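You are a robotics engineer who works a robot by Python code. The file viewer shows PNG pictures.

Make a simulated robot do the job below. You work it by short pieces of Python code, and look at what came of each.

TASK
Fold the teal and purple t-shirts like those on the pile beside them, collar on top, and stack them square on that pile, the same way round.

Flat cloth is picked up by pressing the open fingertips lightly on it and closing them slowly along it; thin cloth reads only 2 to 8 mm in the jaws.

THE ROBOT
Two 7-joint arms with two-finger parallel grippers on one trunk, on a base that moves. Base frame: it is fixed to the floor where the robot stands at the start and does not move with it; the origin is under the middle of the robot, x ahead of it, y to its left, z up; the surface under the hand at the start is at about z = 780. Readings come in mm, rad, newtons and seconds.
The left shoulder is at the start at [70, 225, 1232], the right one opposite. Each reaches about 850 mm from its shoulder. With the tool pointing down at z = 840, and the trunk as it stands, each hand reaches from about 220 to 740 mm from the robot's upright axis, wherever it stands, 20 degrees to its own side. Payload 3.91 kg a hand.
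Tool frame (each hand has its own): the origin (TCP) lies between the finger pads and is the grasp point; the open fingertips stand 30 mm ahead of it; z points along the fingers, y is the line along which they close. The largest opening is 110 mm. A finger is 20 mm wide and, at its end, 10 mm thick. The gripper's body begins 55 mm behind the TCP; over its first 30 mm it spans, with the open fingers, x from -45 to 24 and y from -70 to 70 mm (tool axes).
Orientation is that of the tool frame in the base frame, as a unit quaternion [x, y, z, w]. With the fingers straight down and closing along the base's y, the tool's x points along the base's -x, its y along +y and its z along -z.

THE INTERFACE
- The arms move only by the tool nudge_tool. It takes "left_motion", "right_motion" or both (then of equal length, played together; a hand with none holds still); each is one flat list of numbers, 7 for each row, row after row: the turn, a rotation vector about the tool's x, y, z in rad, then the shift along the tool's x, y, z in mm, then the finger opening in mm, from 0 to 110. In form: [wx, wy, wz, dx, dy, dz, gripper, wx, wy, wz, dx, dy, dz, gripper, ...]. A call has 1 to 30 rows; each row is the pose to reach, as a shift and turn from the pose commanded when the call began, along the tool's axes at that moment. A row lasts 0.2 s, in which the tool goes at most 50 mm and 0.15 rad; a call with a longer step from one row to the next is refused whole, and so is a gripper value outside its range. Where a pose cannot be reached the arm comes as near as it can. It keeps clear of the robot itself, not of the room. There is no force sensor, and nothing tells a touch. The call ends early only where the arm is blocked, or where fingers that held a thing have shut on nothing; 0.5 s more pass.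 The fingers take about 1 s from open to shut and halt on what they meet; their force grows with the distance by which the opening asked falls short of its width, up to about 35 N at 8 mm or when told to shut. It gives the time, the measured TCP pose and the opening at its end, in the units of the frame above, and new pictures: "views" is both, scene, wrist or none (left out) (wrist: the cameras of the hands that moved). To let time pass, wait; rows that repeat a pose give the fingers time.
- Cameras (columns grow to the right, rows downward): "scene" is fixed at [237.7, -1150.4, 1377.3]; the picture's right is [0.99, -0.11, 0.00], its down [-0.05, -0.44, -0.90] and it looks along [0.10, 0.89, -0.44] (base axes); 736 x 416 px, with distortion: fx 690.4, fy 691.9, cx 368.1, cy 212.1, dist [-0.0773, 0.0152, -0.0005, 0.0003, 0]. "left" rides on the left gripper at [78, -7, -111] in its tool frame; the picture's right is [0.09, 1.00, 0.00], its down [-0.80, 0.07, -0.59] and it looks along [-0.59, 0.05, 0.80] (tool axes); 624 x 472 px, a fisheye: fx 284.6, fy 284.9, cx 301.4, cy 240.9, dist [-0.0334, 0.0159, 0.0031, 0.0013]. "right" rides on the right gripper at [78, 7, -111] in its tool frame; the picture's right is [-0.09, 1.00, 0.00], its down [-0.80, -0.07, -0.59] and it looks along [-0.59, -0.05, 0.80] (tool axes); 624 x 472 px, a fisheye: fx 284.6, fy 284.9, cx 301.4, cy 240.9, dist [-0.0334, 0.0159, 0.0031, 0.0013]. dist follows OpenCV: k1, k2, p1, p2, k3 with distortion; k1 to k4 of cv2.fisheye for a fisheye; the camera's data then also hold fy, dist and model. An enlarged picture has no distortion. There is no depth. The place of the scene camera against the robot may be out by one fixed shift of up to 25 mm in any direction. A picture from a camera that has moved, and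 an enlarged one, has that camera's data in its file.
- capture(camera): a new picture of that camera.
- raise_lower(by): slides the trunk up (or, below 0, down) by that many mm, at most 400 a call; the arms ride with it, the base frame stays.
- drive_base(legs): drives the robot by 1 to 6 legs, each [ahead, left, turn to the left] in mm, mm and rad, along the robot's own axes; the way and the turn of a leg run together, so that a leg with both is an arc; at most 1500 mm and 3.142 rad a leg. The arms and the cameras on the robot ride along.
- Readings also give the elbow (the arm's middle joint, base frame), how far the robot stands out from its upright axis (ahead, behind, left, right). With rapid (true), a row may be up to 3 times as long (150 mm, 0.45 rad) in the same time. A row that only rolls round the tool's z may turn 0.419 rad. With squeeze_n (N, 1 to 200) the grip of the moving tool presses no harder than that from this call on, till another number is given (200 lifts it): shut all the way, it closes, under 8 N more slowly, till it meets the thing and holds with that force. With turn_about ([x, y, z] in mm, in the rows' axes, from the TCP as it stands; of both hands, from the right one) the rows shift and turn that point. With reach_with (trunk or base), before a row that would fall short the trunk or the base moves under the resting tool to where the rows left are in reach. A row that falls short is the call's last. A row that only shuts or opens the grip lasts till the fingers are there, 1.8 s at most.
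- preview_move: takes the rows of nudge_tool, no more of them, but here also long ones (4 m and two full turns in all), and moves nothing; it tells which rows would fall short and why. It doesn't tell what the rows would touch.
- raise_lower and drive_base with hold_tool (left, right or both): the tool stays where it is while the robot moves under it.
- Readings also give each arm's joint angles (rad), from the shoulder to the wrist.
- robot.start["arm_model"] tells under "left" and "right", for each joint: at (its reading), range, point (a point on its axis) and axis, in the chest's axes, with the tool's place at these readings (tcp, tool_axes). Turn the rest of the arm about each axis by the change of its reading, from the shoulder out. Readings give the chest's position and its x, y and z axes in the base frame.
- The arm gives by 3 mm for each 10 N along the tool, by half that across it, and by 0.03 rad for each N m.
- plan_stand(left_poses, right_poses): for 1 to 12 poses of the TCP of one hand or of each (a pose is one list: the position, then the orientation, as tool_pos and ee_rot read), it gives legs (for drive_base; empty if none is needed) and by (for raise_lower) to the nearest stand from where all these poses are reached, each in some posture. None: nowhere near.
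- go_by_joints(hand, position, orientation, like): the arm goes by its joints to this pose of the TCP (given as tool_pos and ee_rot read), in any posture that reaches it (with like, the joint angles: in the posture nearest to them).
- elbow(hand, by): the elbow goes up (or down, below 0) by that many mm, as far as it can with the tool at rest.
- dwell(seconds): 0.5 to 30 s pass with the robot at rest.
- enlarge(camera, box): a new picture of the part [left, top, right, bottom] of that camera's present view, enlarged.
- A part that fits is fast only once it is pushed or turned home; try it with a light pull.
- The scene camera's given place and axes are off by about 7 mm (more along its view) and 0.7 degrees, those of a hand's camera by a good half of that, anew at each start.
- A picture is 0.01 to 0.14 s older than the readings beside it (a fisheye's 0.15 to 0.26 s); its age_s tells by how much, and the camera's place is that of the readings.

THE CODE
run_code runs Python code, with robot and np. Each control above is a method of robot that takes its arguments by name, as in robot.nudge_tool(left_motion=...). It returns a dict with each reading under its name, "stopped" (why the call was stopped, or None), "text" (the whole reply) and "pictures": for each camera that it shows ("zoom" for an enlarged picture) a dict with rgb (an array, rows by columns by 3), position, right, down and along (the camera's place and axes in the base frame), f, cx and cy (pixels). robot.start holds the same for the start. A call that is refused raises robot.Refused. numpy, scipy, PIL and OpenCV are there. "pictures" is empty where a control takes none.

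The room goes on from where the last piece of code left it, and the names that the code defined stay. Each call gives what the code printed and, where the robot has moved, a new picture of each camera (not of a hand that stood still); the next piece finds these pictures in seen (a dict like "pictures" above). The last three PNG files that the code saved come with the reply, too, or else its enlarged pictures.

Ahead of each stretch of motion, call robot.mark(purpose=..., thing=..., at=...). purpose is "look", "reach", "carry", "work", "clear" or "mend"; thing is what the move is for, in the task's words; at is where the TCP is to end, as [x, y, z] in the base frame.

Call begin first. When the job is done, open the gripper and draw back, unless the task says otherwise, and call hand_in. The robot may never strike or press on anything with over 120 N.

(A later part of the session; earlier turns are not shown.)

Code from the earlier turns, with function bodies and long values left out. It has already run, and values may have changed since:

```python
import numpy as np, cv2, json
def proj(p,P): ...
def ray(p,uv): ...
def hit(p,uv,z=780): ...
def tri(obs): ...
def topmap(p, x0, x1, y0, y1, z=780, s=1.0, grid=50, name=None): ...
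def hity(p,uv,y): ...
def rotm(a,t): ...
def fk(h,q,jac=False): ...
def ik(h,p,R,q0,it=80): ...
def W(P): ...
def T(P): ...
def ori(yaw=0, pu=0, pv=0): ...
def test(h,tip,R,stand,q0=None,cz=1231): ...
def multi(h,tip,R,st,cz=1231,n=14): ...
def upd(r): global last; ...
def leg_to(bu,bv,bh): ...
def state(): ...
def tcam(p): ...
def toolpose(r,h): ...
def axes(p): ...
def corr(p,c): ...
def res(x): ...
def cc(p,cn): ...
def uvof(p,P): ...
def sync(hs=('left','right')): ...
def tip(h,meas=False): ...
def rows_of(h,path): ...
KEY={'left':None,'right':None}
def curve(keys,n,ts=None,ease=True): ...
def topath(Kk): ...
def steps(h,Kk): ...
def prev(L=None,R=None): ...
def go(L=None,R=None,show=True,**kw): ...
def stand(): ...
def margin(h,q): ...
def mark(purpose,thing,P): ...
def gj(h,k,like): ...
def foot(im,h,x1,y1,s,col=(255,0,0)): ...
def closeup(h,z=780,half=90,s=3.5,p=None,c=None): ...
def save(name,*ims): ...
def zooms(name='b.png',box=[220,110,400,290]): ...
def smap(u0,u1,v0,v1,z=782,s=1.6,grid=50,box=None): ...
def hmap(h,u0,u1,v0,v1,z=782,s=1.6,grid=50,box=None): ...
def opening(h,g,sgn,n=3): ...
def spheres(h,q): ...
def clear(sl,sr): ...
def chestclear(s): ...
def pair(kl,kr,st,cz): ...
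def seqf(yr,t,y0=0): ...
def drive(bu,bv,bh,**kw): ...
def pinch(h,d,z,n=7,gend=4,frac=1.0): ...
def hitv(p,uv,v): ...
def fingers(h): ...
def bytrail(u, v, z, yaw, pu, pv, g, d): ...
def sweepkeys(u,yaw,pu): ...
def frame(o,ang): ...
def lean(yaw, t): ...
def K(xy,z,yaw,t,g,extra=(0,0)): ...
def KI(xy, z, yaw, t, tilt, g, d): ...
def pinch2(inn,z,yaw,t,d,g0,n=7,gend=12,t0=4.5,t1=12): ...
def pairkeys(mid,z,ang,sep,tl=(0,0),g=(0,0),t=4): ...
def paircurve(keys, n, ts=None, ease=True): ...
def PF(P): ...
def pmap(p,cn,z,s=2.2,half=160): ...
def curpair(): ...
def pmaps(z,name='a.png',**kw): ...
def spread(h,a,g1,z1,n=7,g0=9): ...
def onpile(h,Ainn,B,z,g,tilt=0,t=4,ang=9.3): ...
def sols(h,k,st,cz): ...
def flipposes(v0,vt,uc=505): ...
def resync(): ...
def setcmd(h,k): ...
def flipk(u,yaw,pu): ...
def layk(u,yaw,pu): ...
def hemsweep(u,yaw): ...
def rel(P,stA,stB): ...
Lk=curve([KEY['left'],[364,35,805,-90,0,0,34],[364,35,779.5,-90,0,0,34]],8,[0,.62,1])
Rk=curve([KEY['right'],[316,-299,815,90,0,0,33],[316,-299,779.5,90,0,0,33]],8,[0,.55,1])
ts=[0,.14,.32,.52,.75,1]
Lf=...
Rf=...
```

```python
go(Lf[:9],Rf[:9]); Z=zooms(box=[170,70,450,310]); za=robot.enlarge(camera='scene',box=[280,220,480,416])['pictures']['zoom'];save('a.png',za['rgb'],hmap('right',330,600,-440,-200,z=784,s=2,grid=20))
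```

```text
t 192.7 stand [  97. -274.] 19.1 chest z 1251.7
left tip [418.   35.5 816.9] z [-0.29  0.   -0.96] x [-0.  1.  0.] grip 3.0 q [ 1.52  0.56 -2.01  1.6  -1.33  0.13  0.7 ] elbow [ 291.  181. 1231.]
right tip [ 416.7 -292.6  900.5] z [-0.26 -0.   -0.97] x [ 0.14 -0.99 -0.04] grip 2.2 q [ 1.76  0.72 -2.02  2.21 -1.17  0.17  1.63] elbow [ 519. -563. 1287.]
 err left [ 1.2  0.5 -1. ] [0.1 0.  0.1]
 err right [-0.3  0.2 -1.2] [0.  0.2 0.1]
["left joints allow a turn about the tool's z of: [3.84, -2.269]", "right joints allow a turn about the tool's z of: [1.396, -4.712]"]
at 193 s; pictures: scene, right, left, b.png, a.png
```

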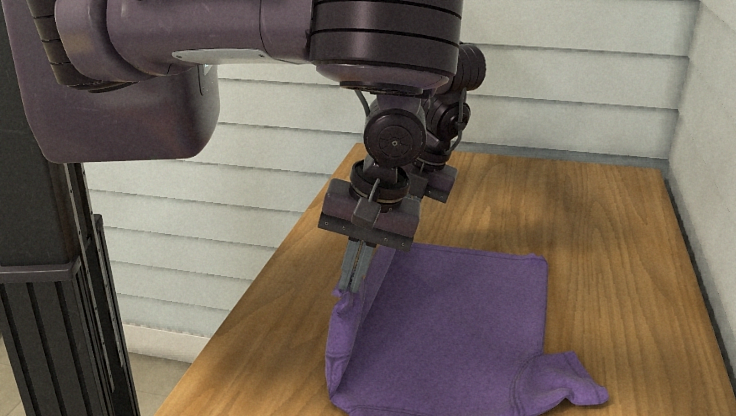

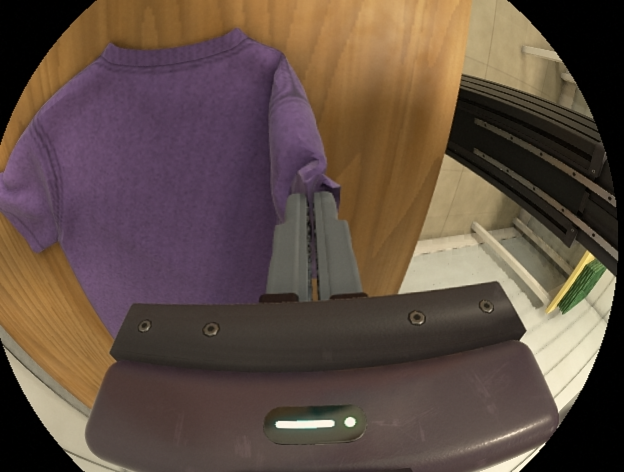

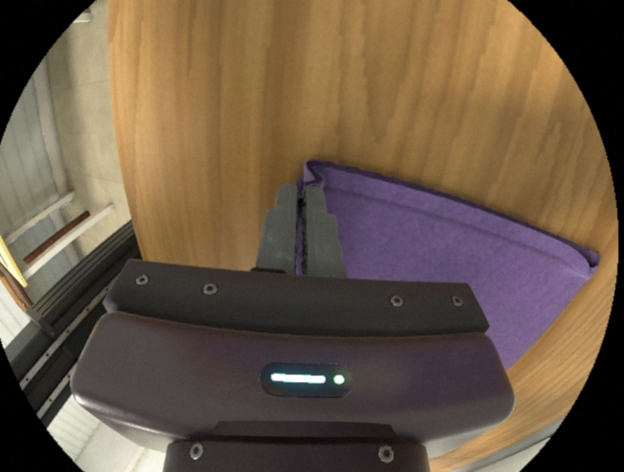

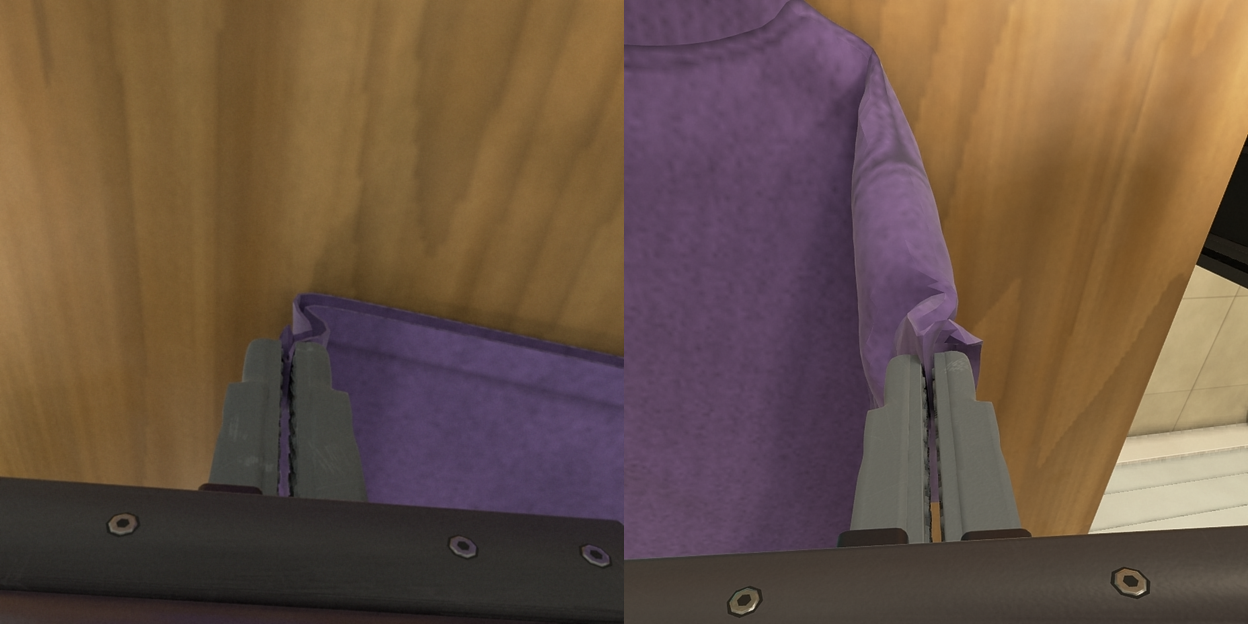

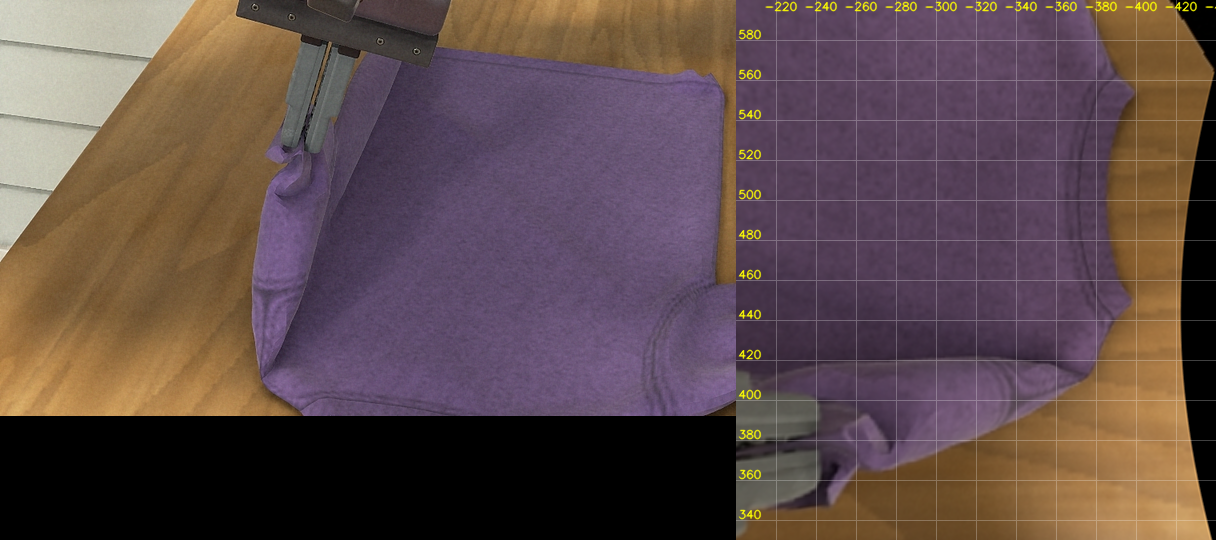

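```python
go(Lf[9:],Rf[9:]); Z=zooms(box=[190,90,430,310]); save('a.png',hmap('left',360,640,-100,80,z=785,s=2.2,grid=20),hmap('right',360,640,-440,-220,z=785,s=2.2,grid=20),smap(360,640,-400,60,z=785,s=1.6,grid=20,box=[300,220,560,416]))
```

```text
t 195.6 stand [  97. -274.] 19.1 chest z 1252.4
left tip [450.6  36.4 793.4] z [-0.57  0.   -0.82] x [0. 1. 0.] grip 3.0 q [ 1.49  0.02 -2.45  0.91 -1.37  0.77  0.42] elbow [ 372.   52. 1212.]
right tip [ 519.9 -290.7  797.9] z [-0.53  0.   -0.85] x [ 0.29 -0.94 -0.19] grip 2.2 q [ 1.53  0.46 -2.2   1.38 -1.1   0.61  0.87] elbow [ 535. -487. 1230.]
 err left [ 0.6  1.4 -1.6] [ 0.  -0.2 -0.1]
 err right [-0.1  0.3 -2.1] [0.4 0.  0.3]
["left joints allow a turn about the tool's z of: [3.491, -2.618]", "right joints allow a turn about the tool's z of: [2.269, -4.014]"]
at 196 s; pictures: scene, right, left, b.png, a.png
```

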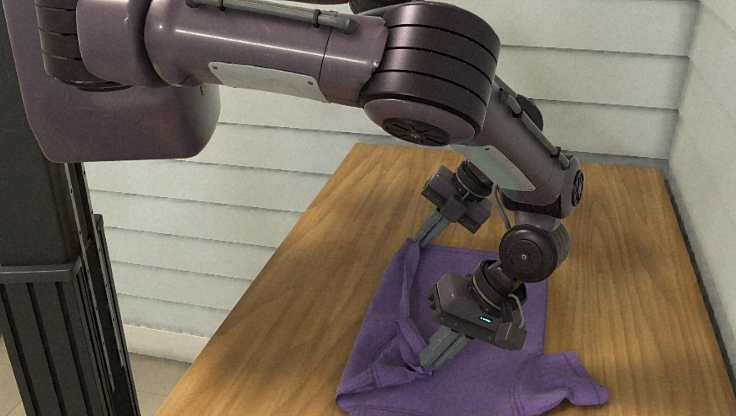

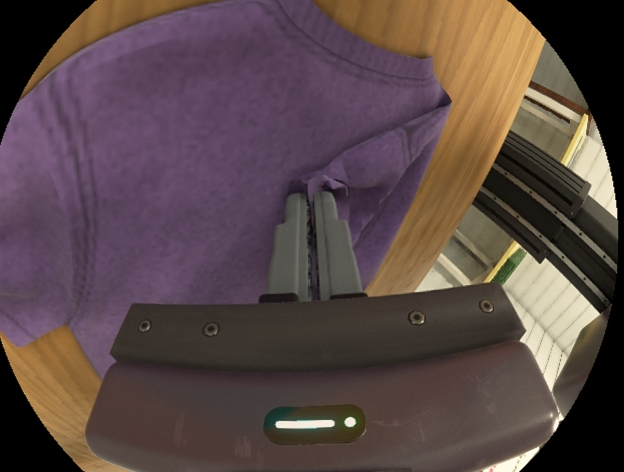

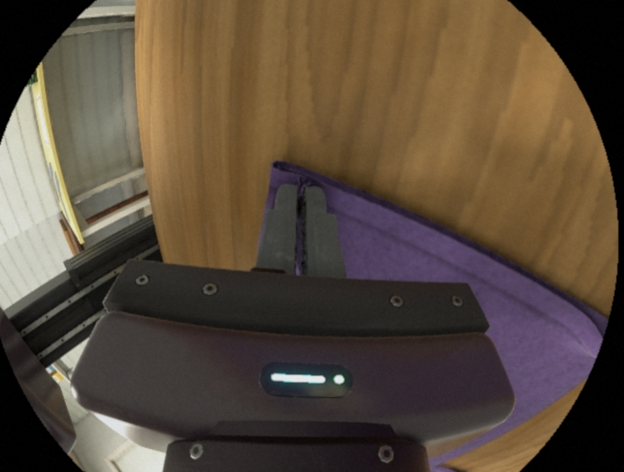

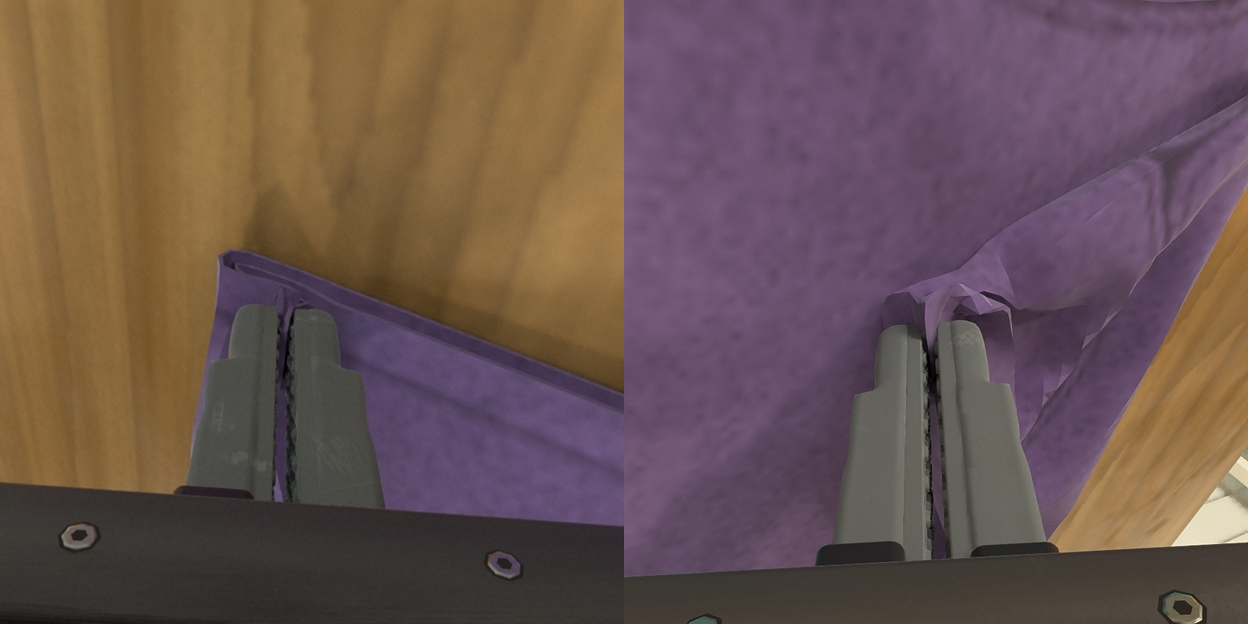

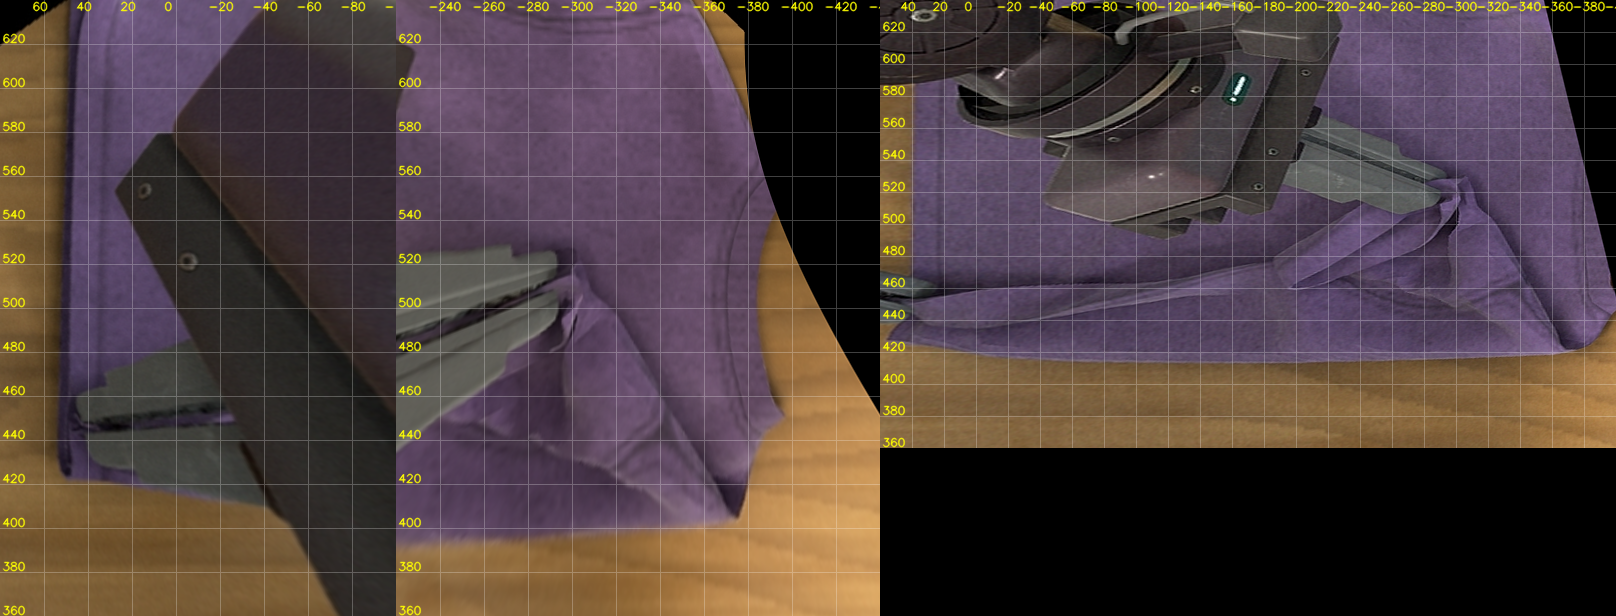

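```python
mark('clear','purple t-shirt',(475,-128,805))
go(opening('left',30,(-1,0)),opening('right',44,(-1,0)));Z=zooms(box=[200,100,420,310])
za=robot.enlarge(camera='scene',box=[310,220,500,416])['pictures']['zoom'];save('a.png',za['rgb']);print(fingers('left'),fingers('right'))
```

```text
t 197.3 stand [  97. -274.] 19.1 chest z 1252.4
left tip [439.9  36.2 800.9] z [-0.57  0.   -0.82] x [0. 1. 0.] grip 30.0 q [ 1.52  0.08 -2.4   1.02 -1.37  0.71  0.46] elbow [ 368.   69. 1223.]
right tip [ 503.5 -297.8  809.1] z [-0.53  0.   -0.85] x [ 0.29 -0.94 -0.19] grip 43.8 q [ 1.55  0.52 -2.18  1.49 -1.11  0.57  0.91] elbow [ 534. -506. 1236.]
 err left [ 0.5  1.2 -1.6] [ 0.  -0.2 -0.1]
 err right [-0.5  0.  -0.9] [0.4 0.1 0.2]
["left joints allow a turn about the tool's z of: [3.491, -2.618]", "right joints allow a turn about the tool's z of: [2.269, -4.014]"]
[array([428.,  36., 809.]), array([452.,  36., 792.])] [array([ 521., -290.,  798.]), array([ 486., -305.,  820.])]
at 197 s; pictures: scene, right, left, b.png, a.png
```

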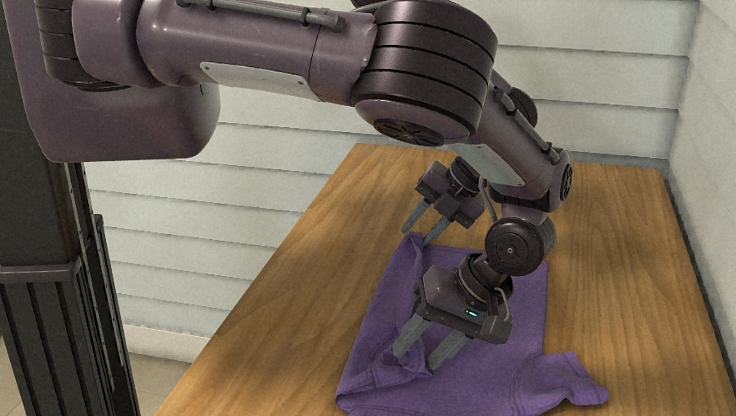

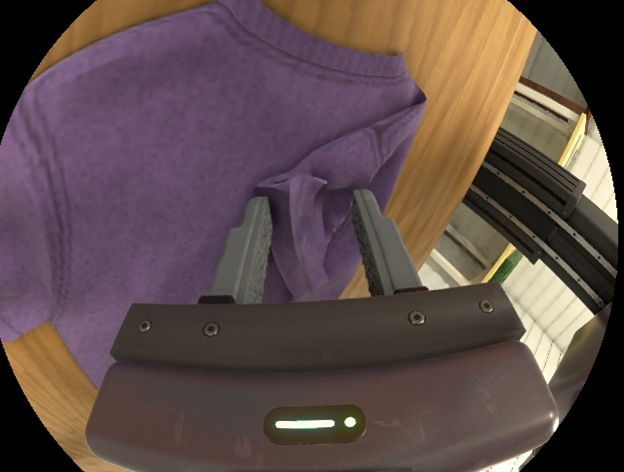

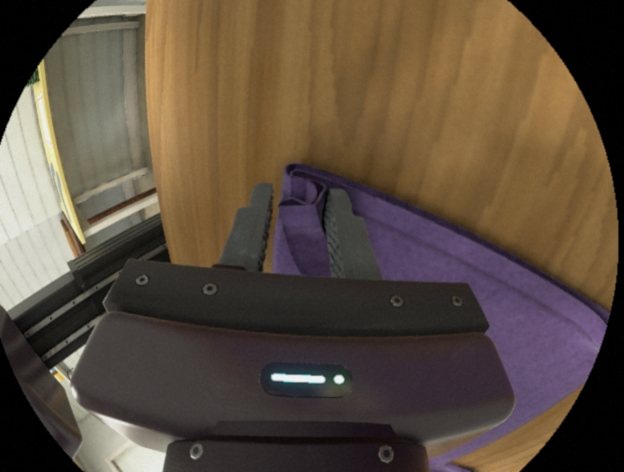

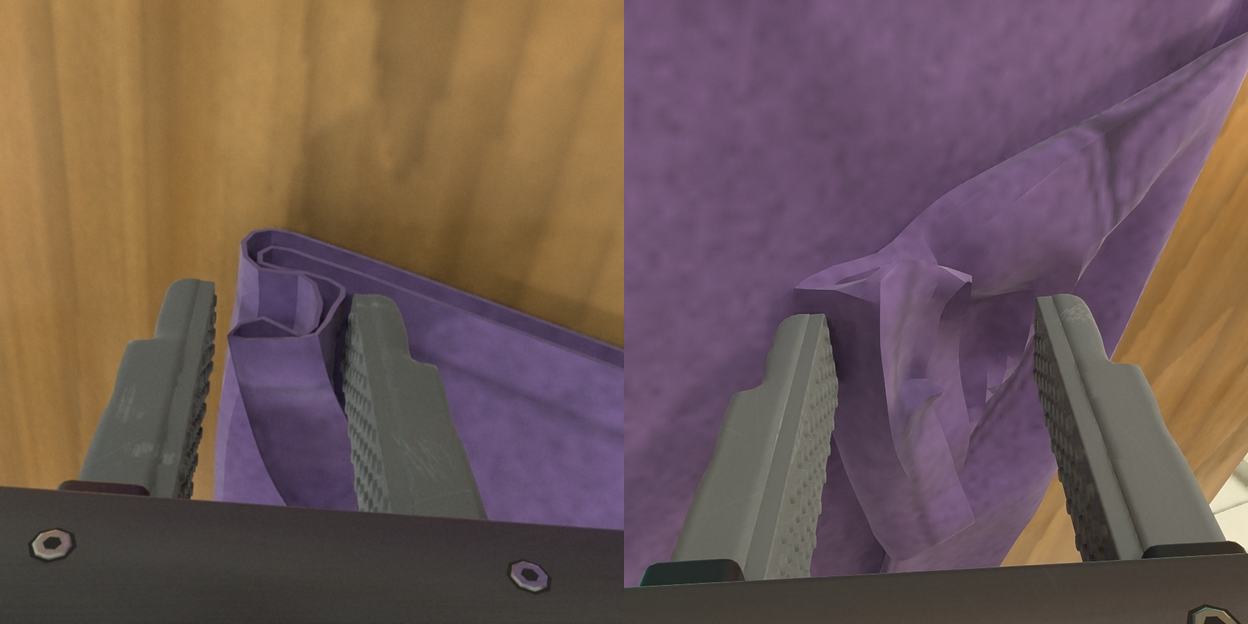

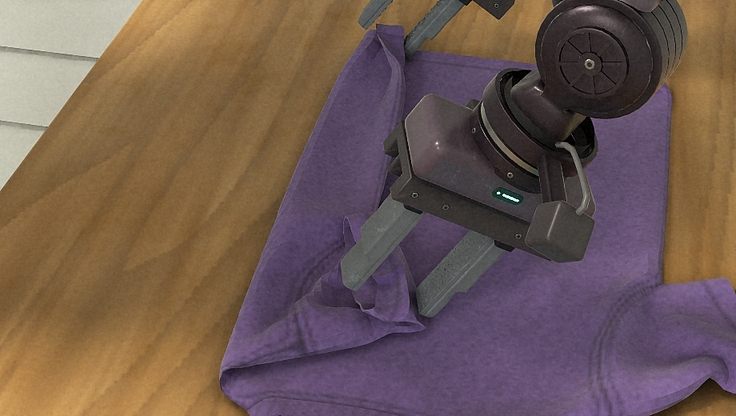

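```python
mark('work','purple t-shirt',(680,-125,850))
D=(-1,0)
Lk=curve([KEY['left'],bytrail(432,33,806,-90,-22,0,40,D),bytrail(446,31,798,-90,-8,0,48,D),bytrail(470,30,793,-90,0,0,50,D),bytrail(500,30,793,-90,0,0,50,D),[570,32,815,-90,0,0,44],[630,34,850,-90,0,0,36]],22,[0,.14,.3,.48,.64,.82,1])
Rk=curve([KEY['right'],bytrail(470,-285,822,105,-20,0,56,D),bytrail(463,-268,802,100,-4,0,66,D),bytrail(505,-262,798,98,0,0,66,D),bytrail(556,-260,798,95,0,0,60,D),[640,-268,825,92,0,0,50],[690,-280,860,90,0,0,40]],22,[0,.14,.3,.48,.64,.82,1])
r=prev(Lk,Rk)
if not any('short' in k for k in r):
    go(Lk,Rk); save('a.png',hmap('left',380,780,-140,80,z=784,s=2,grid=20),hmap('right',380,780,-440,-180,z=785,s=2,grid=20),smap(380,780,-400,60,z=785,s=1.5,grid=20,box=[300,220,640,416]))
```

```text
left max step (np.float64(15.7), np.float64(0.081)) 22
right max step (np.float64(18.9), np.float64(0.106)) 22
every row is in reach
t 202.2 stand [  97. -274.] 19.1 chest z 1254.2
left tip [630.1  34.7 848.6] z [-0.  0. -1.] x [0. 1. 0.] grip 37.0 q [ 1.62  0.16 -2.16  0.97 -1.09  0.35  0.54] elbow [ 361.   88. 1257.]
right tip [ 689.5 -279.9  858.6] z [-0.01  0.   -1.  ] x [ 0. -1. -0.] grip 39.8 q [ 1.68  0.5  -2.12  1.34 -1.11  0.21  1.19] elbow [ 535. -498. 1275.]
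 err left [ 0.1  0.7 -1.4] [ 0.1  0.1 -0.2]
 err right [-0.5  0.1 -1.4] [0.4 0.3 0.2]
["left joints allow a turn about the tool's z of: [3.84, -2.793]", "right joints allow a turn about the tool's z of: [1.92, -4.363]"]
at 202 s; pictures: scene, right, left, a.png
```

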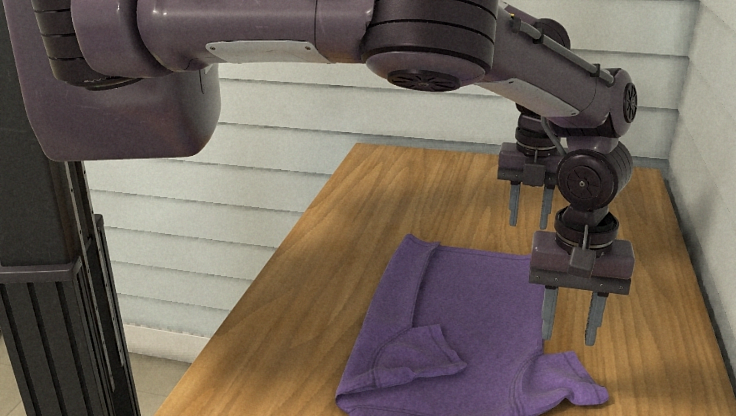

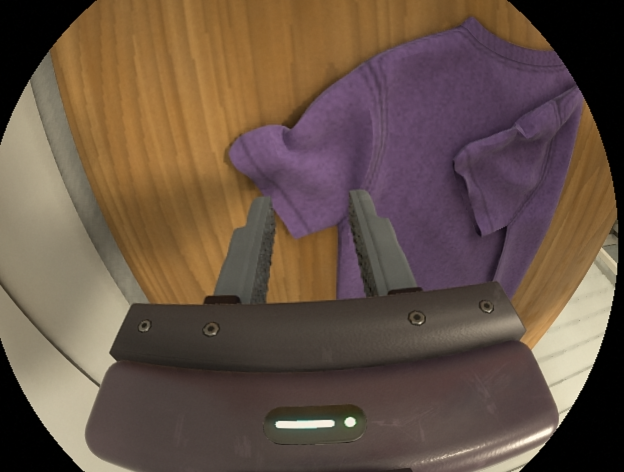

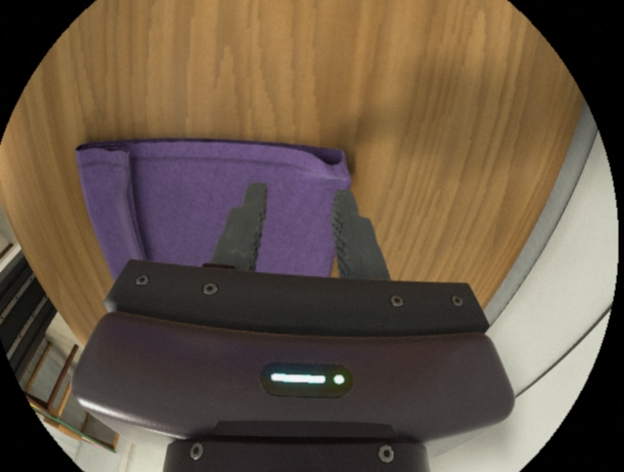

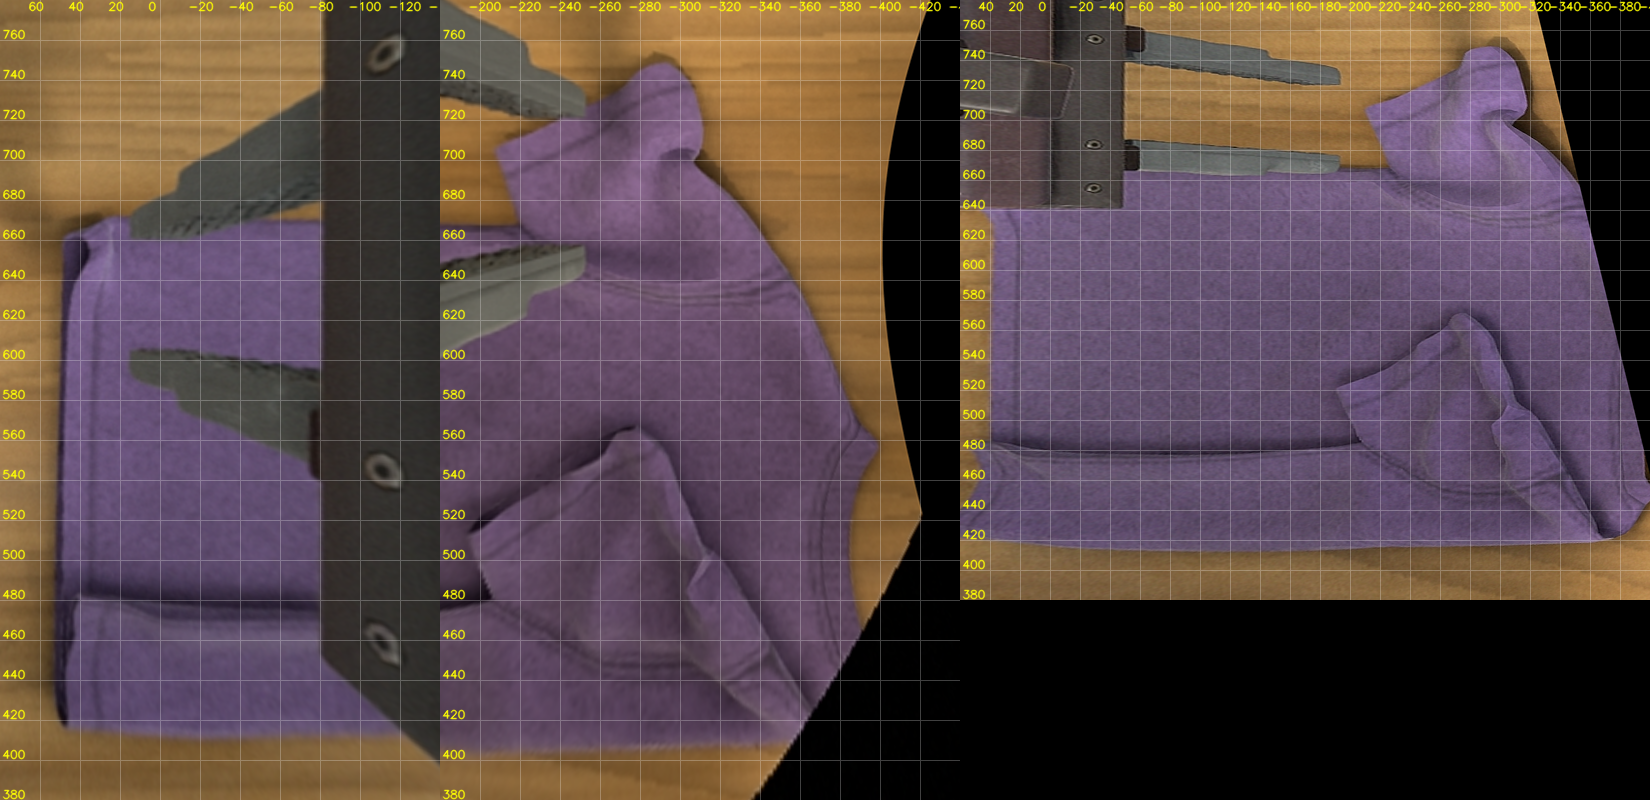

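```python
mark('reach','purple t-shirt',(680,-125,782))
Lk=curve([KEY['left'],[643,34,805,-90,0,0,35],[643,34,781,-90,0,0,35]],8,[0,.6,1]);Rk=curve([KEY['right'],[718,-285,815,90,0,0,38],[718,-285,781,90,0,0,38]],8,[0,.55,1])
ts=[0,.14,.32,.52,.75,1]
Lf=curve([[627.5,34,781,-90,0,0,0],[625,34,794,-90,0,0,0],[614,34,810,-90,8,0,0],[594,34,818,-90,22,0,0],[572,34,812,-90,37,0,0],[558,34,797,-90,47,0,0]],17,ts)
Rf=curve([[701,-285,781,90,0,0,0],[697,-286,822,90,0,0,0],[660,-288,874,90,6,0,0],[592,-289,898,90,16,0,0],[528,-289,868,90,27,0,0],[490,-289,806,90,35,0,0]],17,ts)
r=prev(np.vstack([Lk,Lf]),np.vstack([Rk,Rf]))
go(Lk,Rk); Z=zooms(box=[210,110,410,300])
```

```text
left max step (np.float64(16.0), np.float64(0.096)) 25
right max step (np.float64(30.7), np.float64(0.068)) 25
every row is in reach
t 204.4 stand [  97. -274.] 19.1 chest z 1254.5
left tip [644.2  35.7 782.7] z [-0.  0. -1.] x [0. 1. 0.] grip 34.0 q [ 1.43 -0.01 -2.26  0.61 -1.02  0.45  0.46] elbow [ 373.   40. 1200.]
right tip [ 717.5 -284.4  782.4] z [ 0.01  0.   -1.  ] x [ 0. -1. -0.] grip 36.0 q [ 1.5   0.38 -2.16  1.04 -0.99  0.23  1.08] elbow [ 536. -463. 1223.]
 err left [1.2 1.7 1.7] [ 0.2  0.1 -0.2]
 err right [-0.5  0.6  1.4] [-0.1 -0.3  0.2]
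["left joints allow a turn about the tool's z of: [3.665, -3.142]", "right joints allow a turn about the tool's z of: [2.269, -4.363]"]
at 204 s; pictures: scene, right, left, b.png
```

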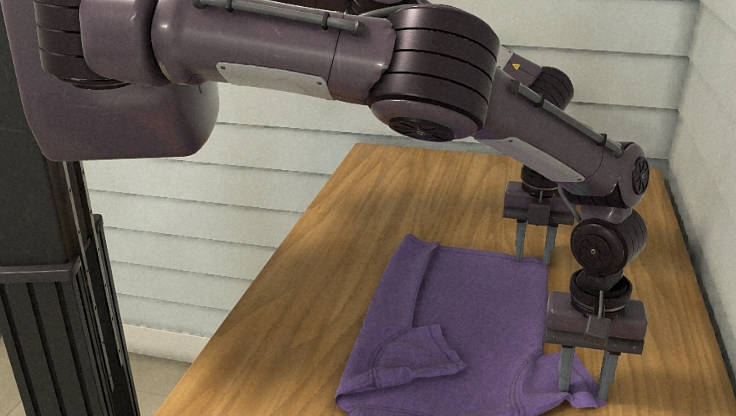

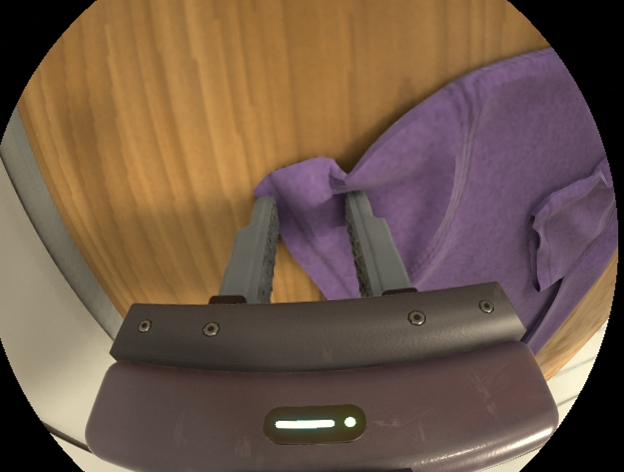

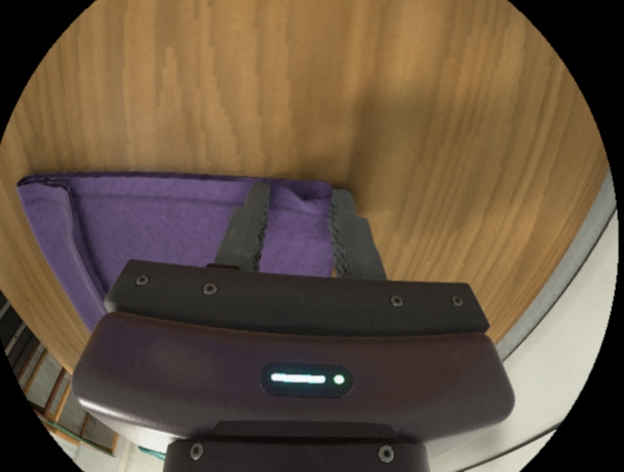

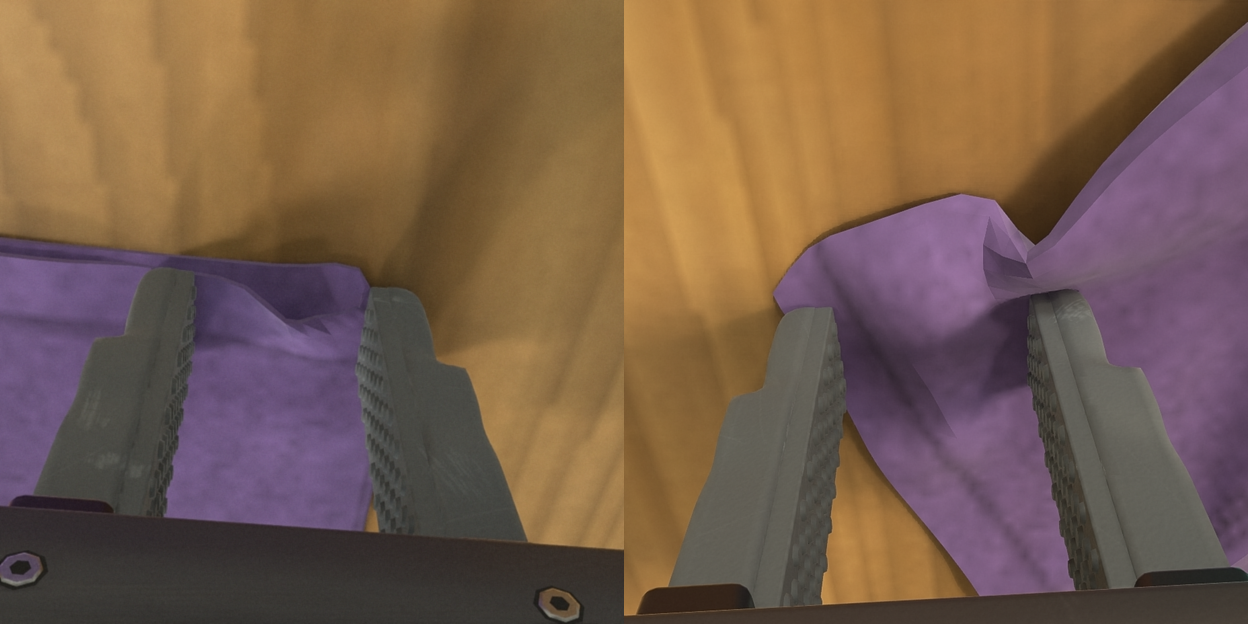

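```python
mark('work','purple t-shirt',(524,-128,800))
go(pinch('left',(-1,0),781,n=4),pinch('right',(-1,0),781,n=4)); Z=zooms()
```

```text
t 205.8 stand [  97. -274.] 19.1 chest z 1254.3
left tip [628.8  35.1 782.9] z [-0.  0. -1.] x [-0.  1.  0.] grip 5.2 q [ 1.46  0.08 -2.2   0.78 -1.01  0.34  0.5 ] elbow [ 366.   66. 1210.]
right tip [ 701.6 -283.2  782.5] z [-0.    0.01 -1.  ] x [ 0.   -1.   -0.01] grip 3.8 q [ 1.51  0.42 -2.14  1.13 -0.99  0.19  1.11] elbow [ 536. -474. 1226.]
 err left [1.3 1.1 1.9] [ 0.2 -0.   0. ]
 err right [0.6 1.8 1.5] [ 0.5 -0.2  0.2]
["left joints allow a turn about the tool's z of: [3.665, -2.967]", "right joints allow a turn about the tool's z of: [2.269, -4.363]"]
at 206 s; pictures: scene, right, left, b.png
```

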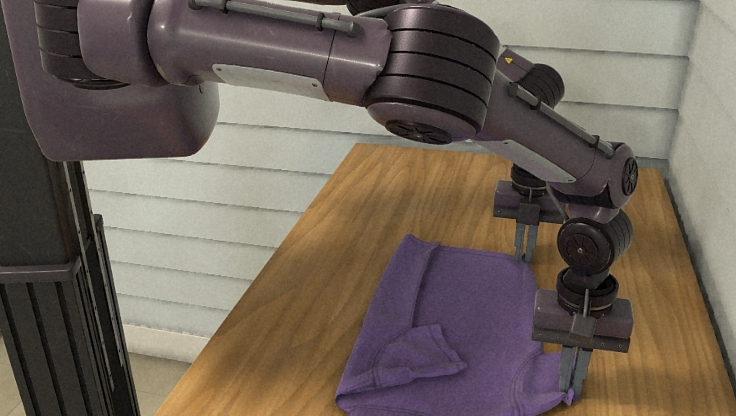

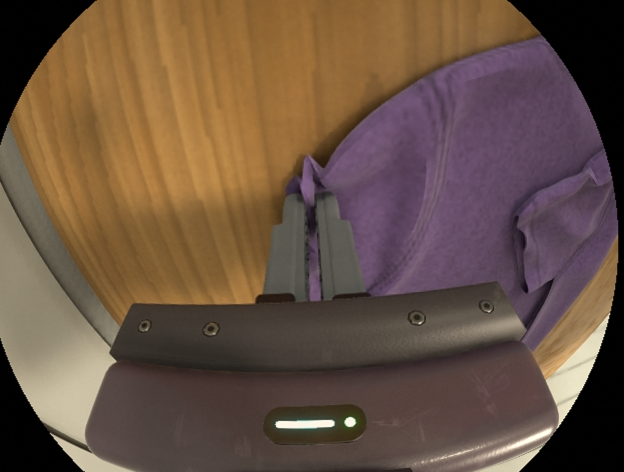

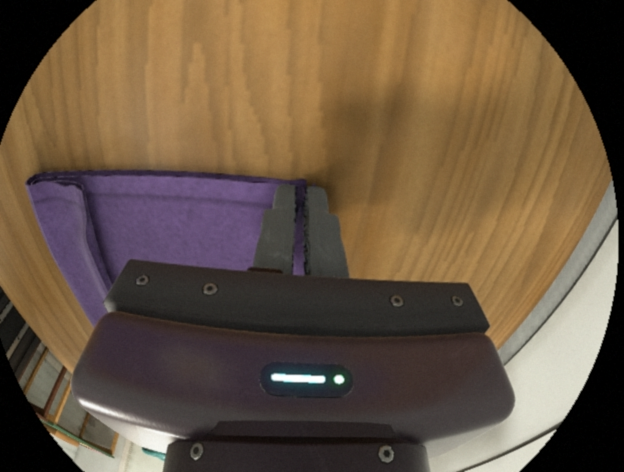

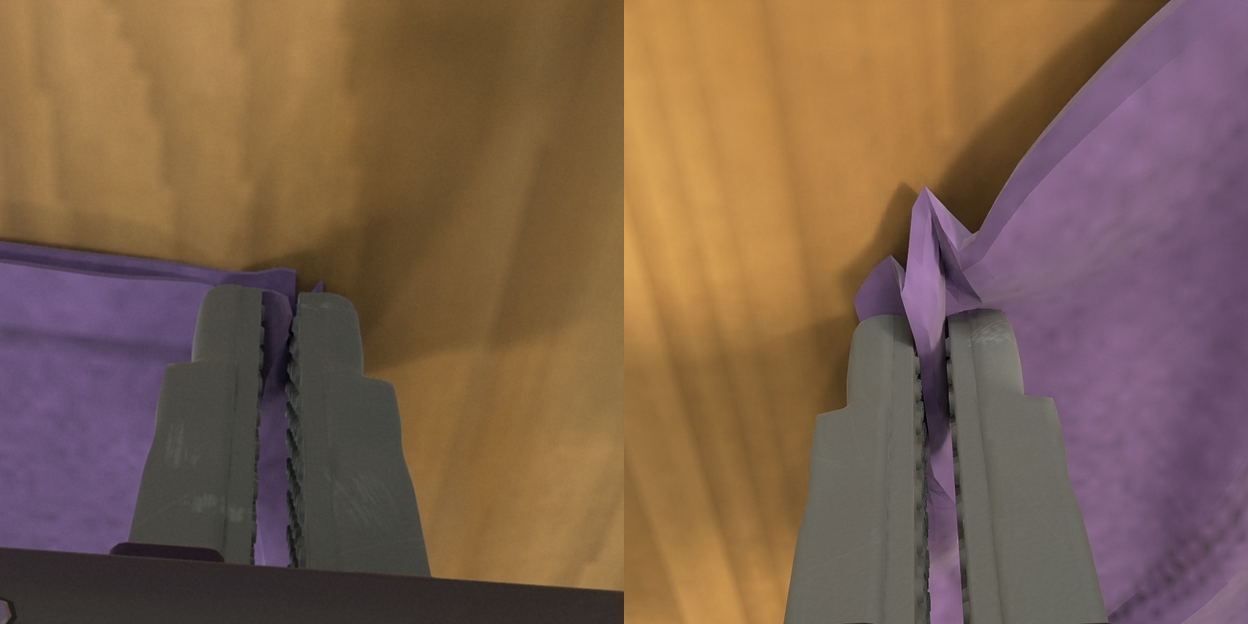

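```python
r=prev(Lf,Rf)
if not any('short' in k for k in r):
    go(Lf,Rf); Z=zooms(box=[190,90,430,310]); save('a.png',hmap('left',380,640,-100,80,z=787,s=2.2,grid=20),hmap('right',380,640,-440,-220,z=787,s=2.2,grid=20),smap(380,640,-400,60,z=787,s=1.6,grid=20,box=[300,220,560,416]))
```

```text
left max step (np.float64(11.0), np.float64(0.096)) 17
right max step (np.float64(30.7), np.float64(0.068)) 17
every row is in reach
t 210.4 stand [  97. -274.] 19.1 chest z 1251.8
left tip [558.5  35.1 795.7] z [ 0.73  0.   -0.68] x [-0.  1.  0.] grip 2.8 q [ 1.27  0.86 -2.15  1.83  0.09 -0.65  0.07] elbow [ 202.  229. 1180.]
right tip [ 489.7 -288.5  805.1] z [ 0.57  0.   -0.82] x [ 0. -1. -0.] grip 3.5 q [ 1.52  0.16 -2.36  2.1  -1.37 -0.88  2.46] elbow [ 528. -399. 1223.]
 err left [ 0.5  1.1 -1.3] [ 0.1 -0.1  0.1]
 err right [-0.3  0.5 -0.9] [0.3 0.2 0.1]
["left joints allow a turn about the tool's z of: [3.316, -4.712]", "right joints allow a turn about the tool's z of: [0.524, -5.585]"]
at 211 s; pictures: scene, right, left, b.png, a.png
```

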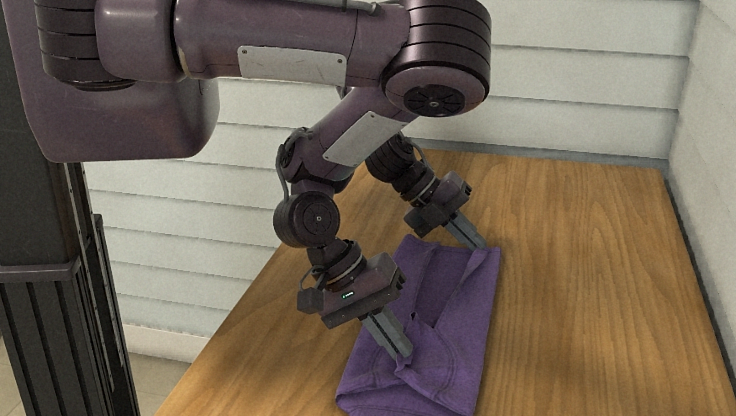

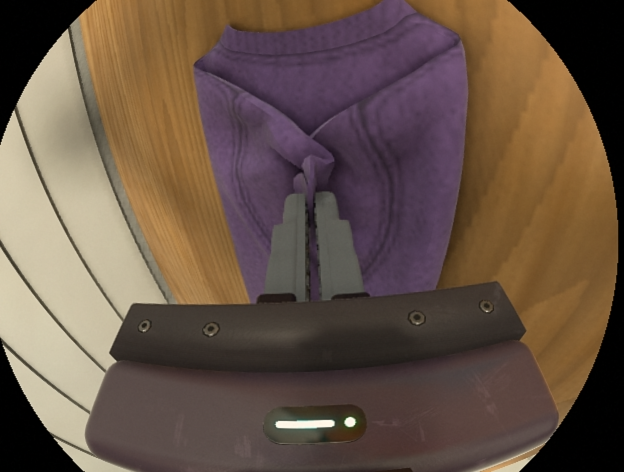

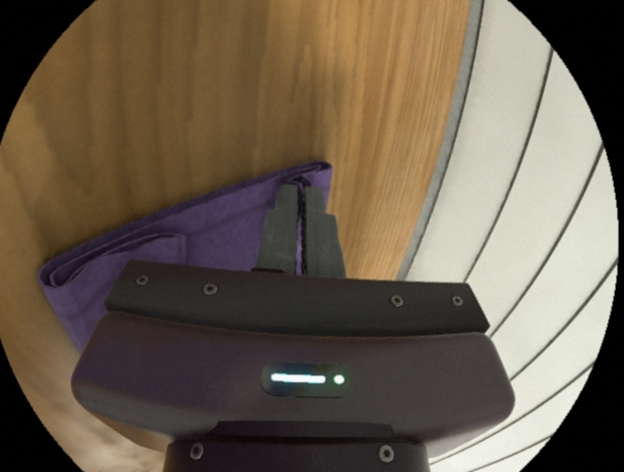

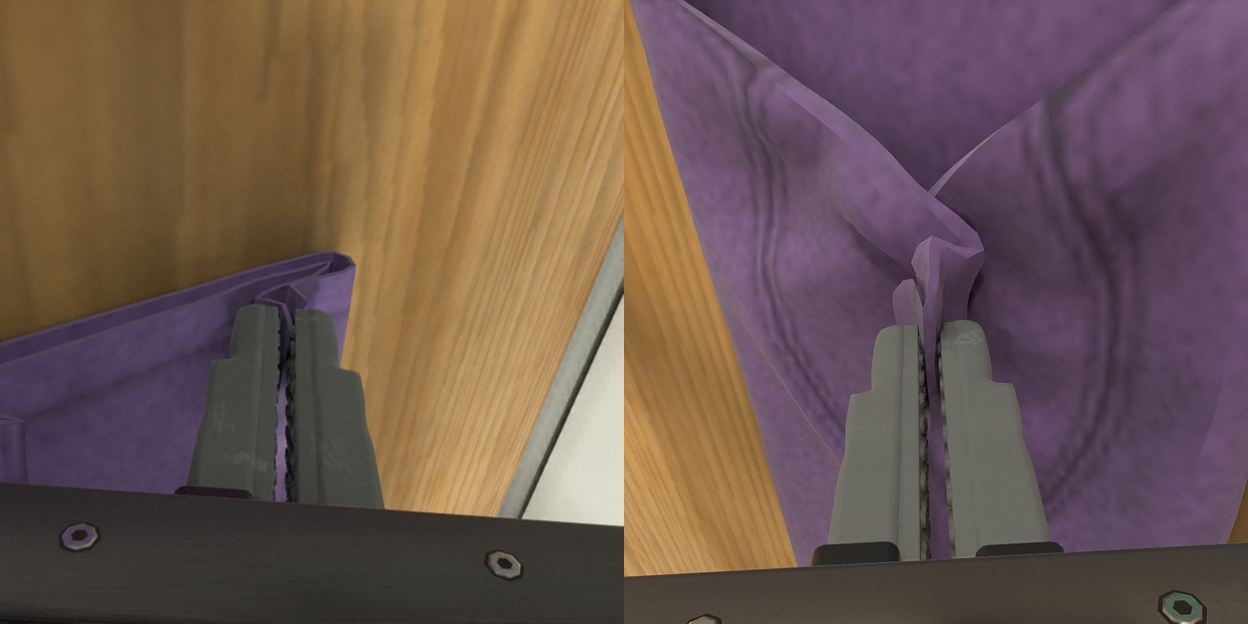

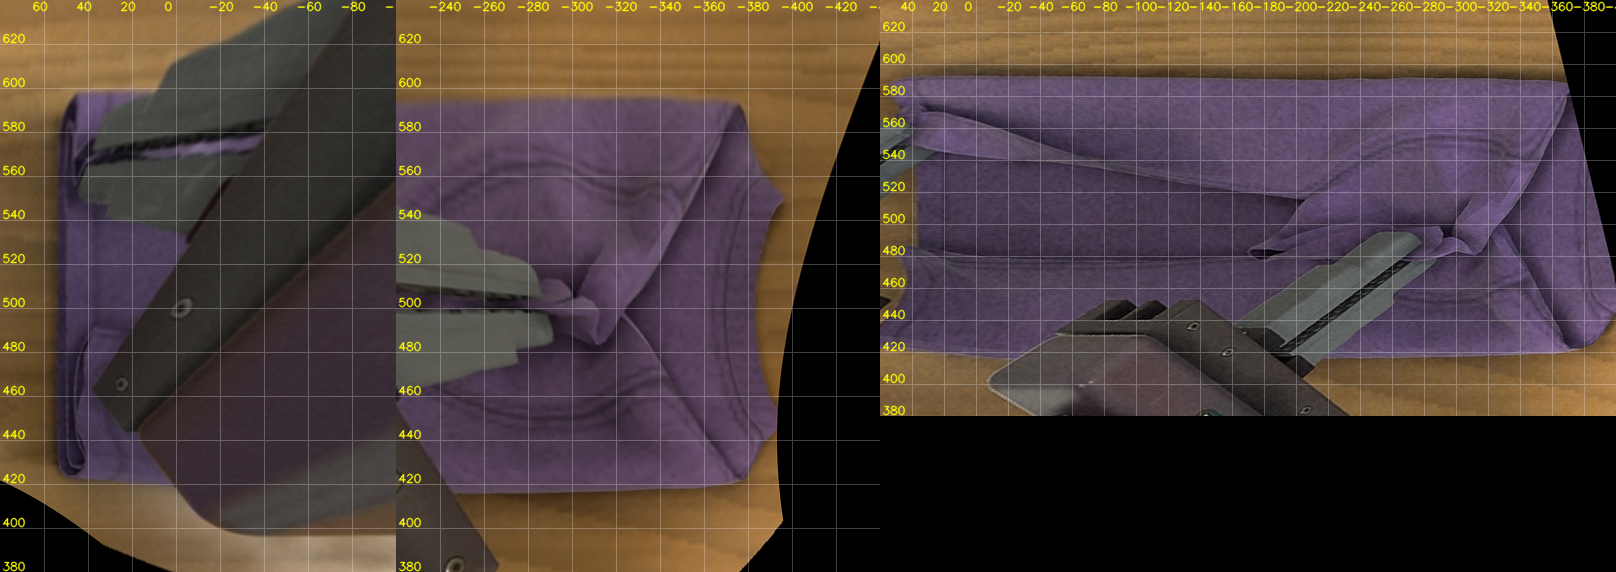

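```python
mark('clear','purple t-shirt',(470,-120,860))
D=(1,0)
Lo=opening('left',30,D);Ro=opening('right',36,D)
Lk=np.vstack([Lo,curve([Lo[-1],bytrail(568,31,810,-90,24,0,40,D),bytrail(548,30,798,-90,0,0,40,D),bytrail(537,30,798,-90,-8,0,40,D),[500,10,862,-85,-3,0,44]],15,[0,.3,.58,.72,1])])
Rk=np.vstack([Ro,curve([Ro[-1],bytrail(505,-276,813,90,12,0,48,D),bytrail(468,-268,806,90,0,0,52,D),bytrail(447,-266,807,90,0,0,52,D),[440,-285,865,95,0,0,50]],15,[0,.3,.55,.72,1])])
r=prev(Lk,Rk)
if not any('short' in k for k in r):
    go(Lk,Rk); save('a.png',hmap('left',380,640,-140,80,z=787,s=2.2,grid=20),hmap('right',380,640,-440,-180,z=787,s=2.2,grid=20),smap(380,640,-400,60,z=787,s=1.4,grid=20,box=[300,220,560,416]))
```

```text
left max step (np.float64(17.0), np.float64(0.134)) 19
right max step (np.float64(16.7), np.float64(0.089)) 19
every row is in reach
t 215.9 stand [  97. -274.] 19.1 chest z 1251.4
left tip [501.   10.6 860.8] z [-0.05 -0.   -1.  ] x [-0.09  1.    0.  ] grip 44.8 q [ 1.62  0.52 -1.95  1.61 -1.25  0.06  0.84] elbow [ 300.  174. 1256.]
right tip [ 439.8 -285.5  864.3] z [ 0. -0. -1.] x [ 0.09 -1.    0.  ] grip 49.5 q [ 1.73  0.6  -2.1   2.23 -1.14 -0.16  1.81] elbow [ 529. -528. 1282.]
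 err left [ 1.   0.6 -1.2] [-0.1  0.2 -0.1]
 err right [-0.2 -0.5 -0.7] [-0.2  0.   0. ]
["left joints allow a turn about the tool's z of: [4.014, -2.269]", "right joints allow a turn about the tool's z of: [1.222, -4.887]"]
at 216 s; pictures: scene, right, left, a.png
```

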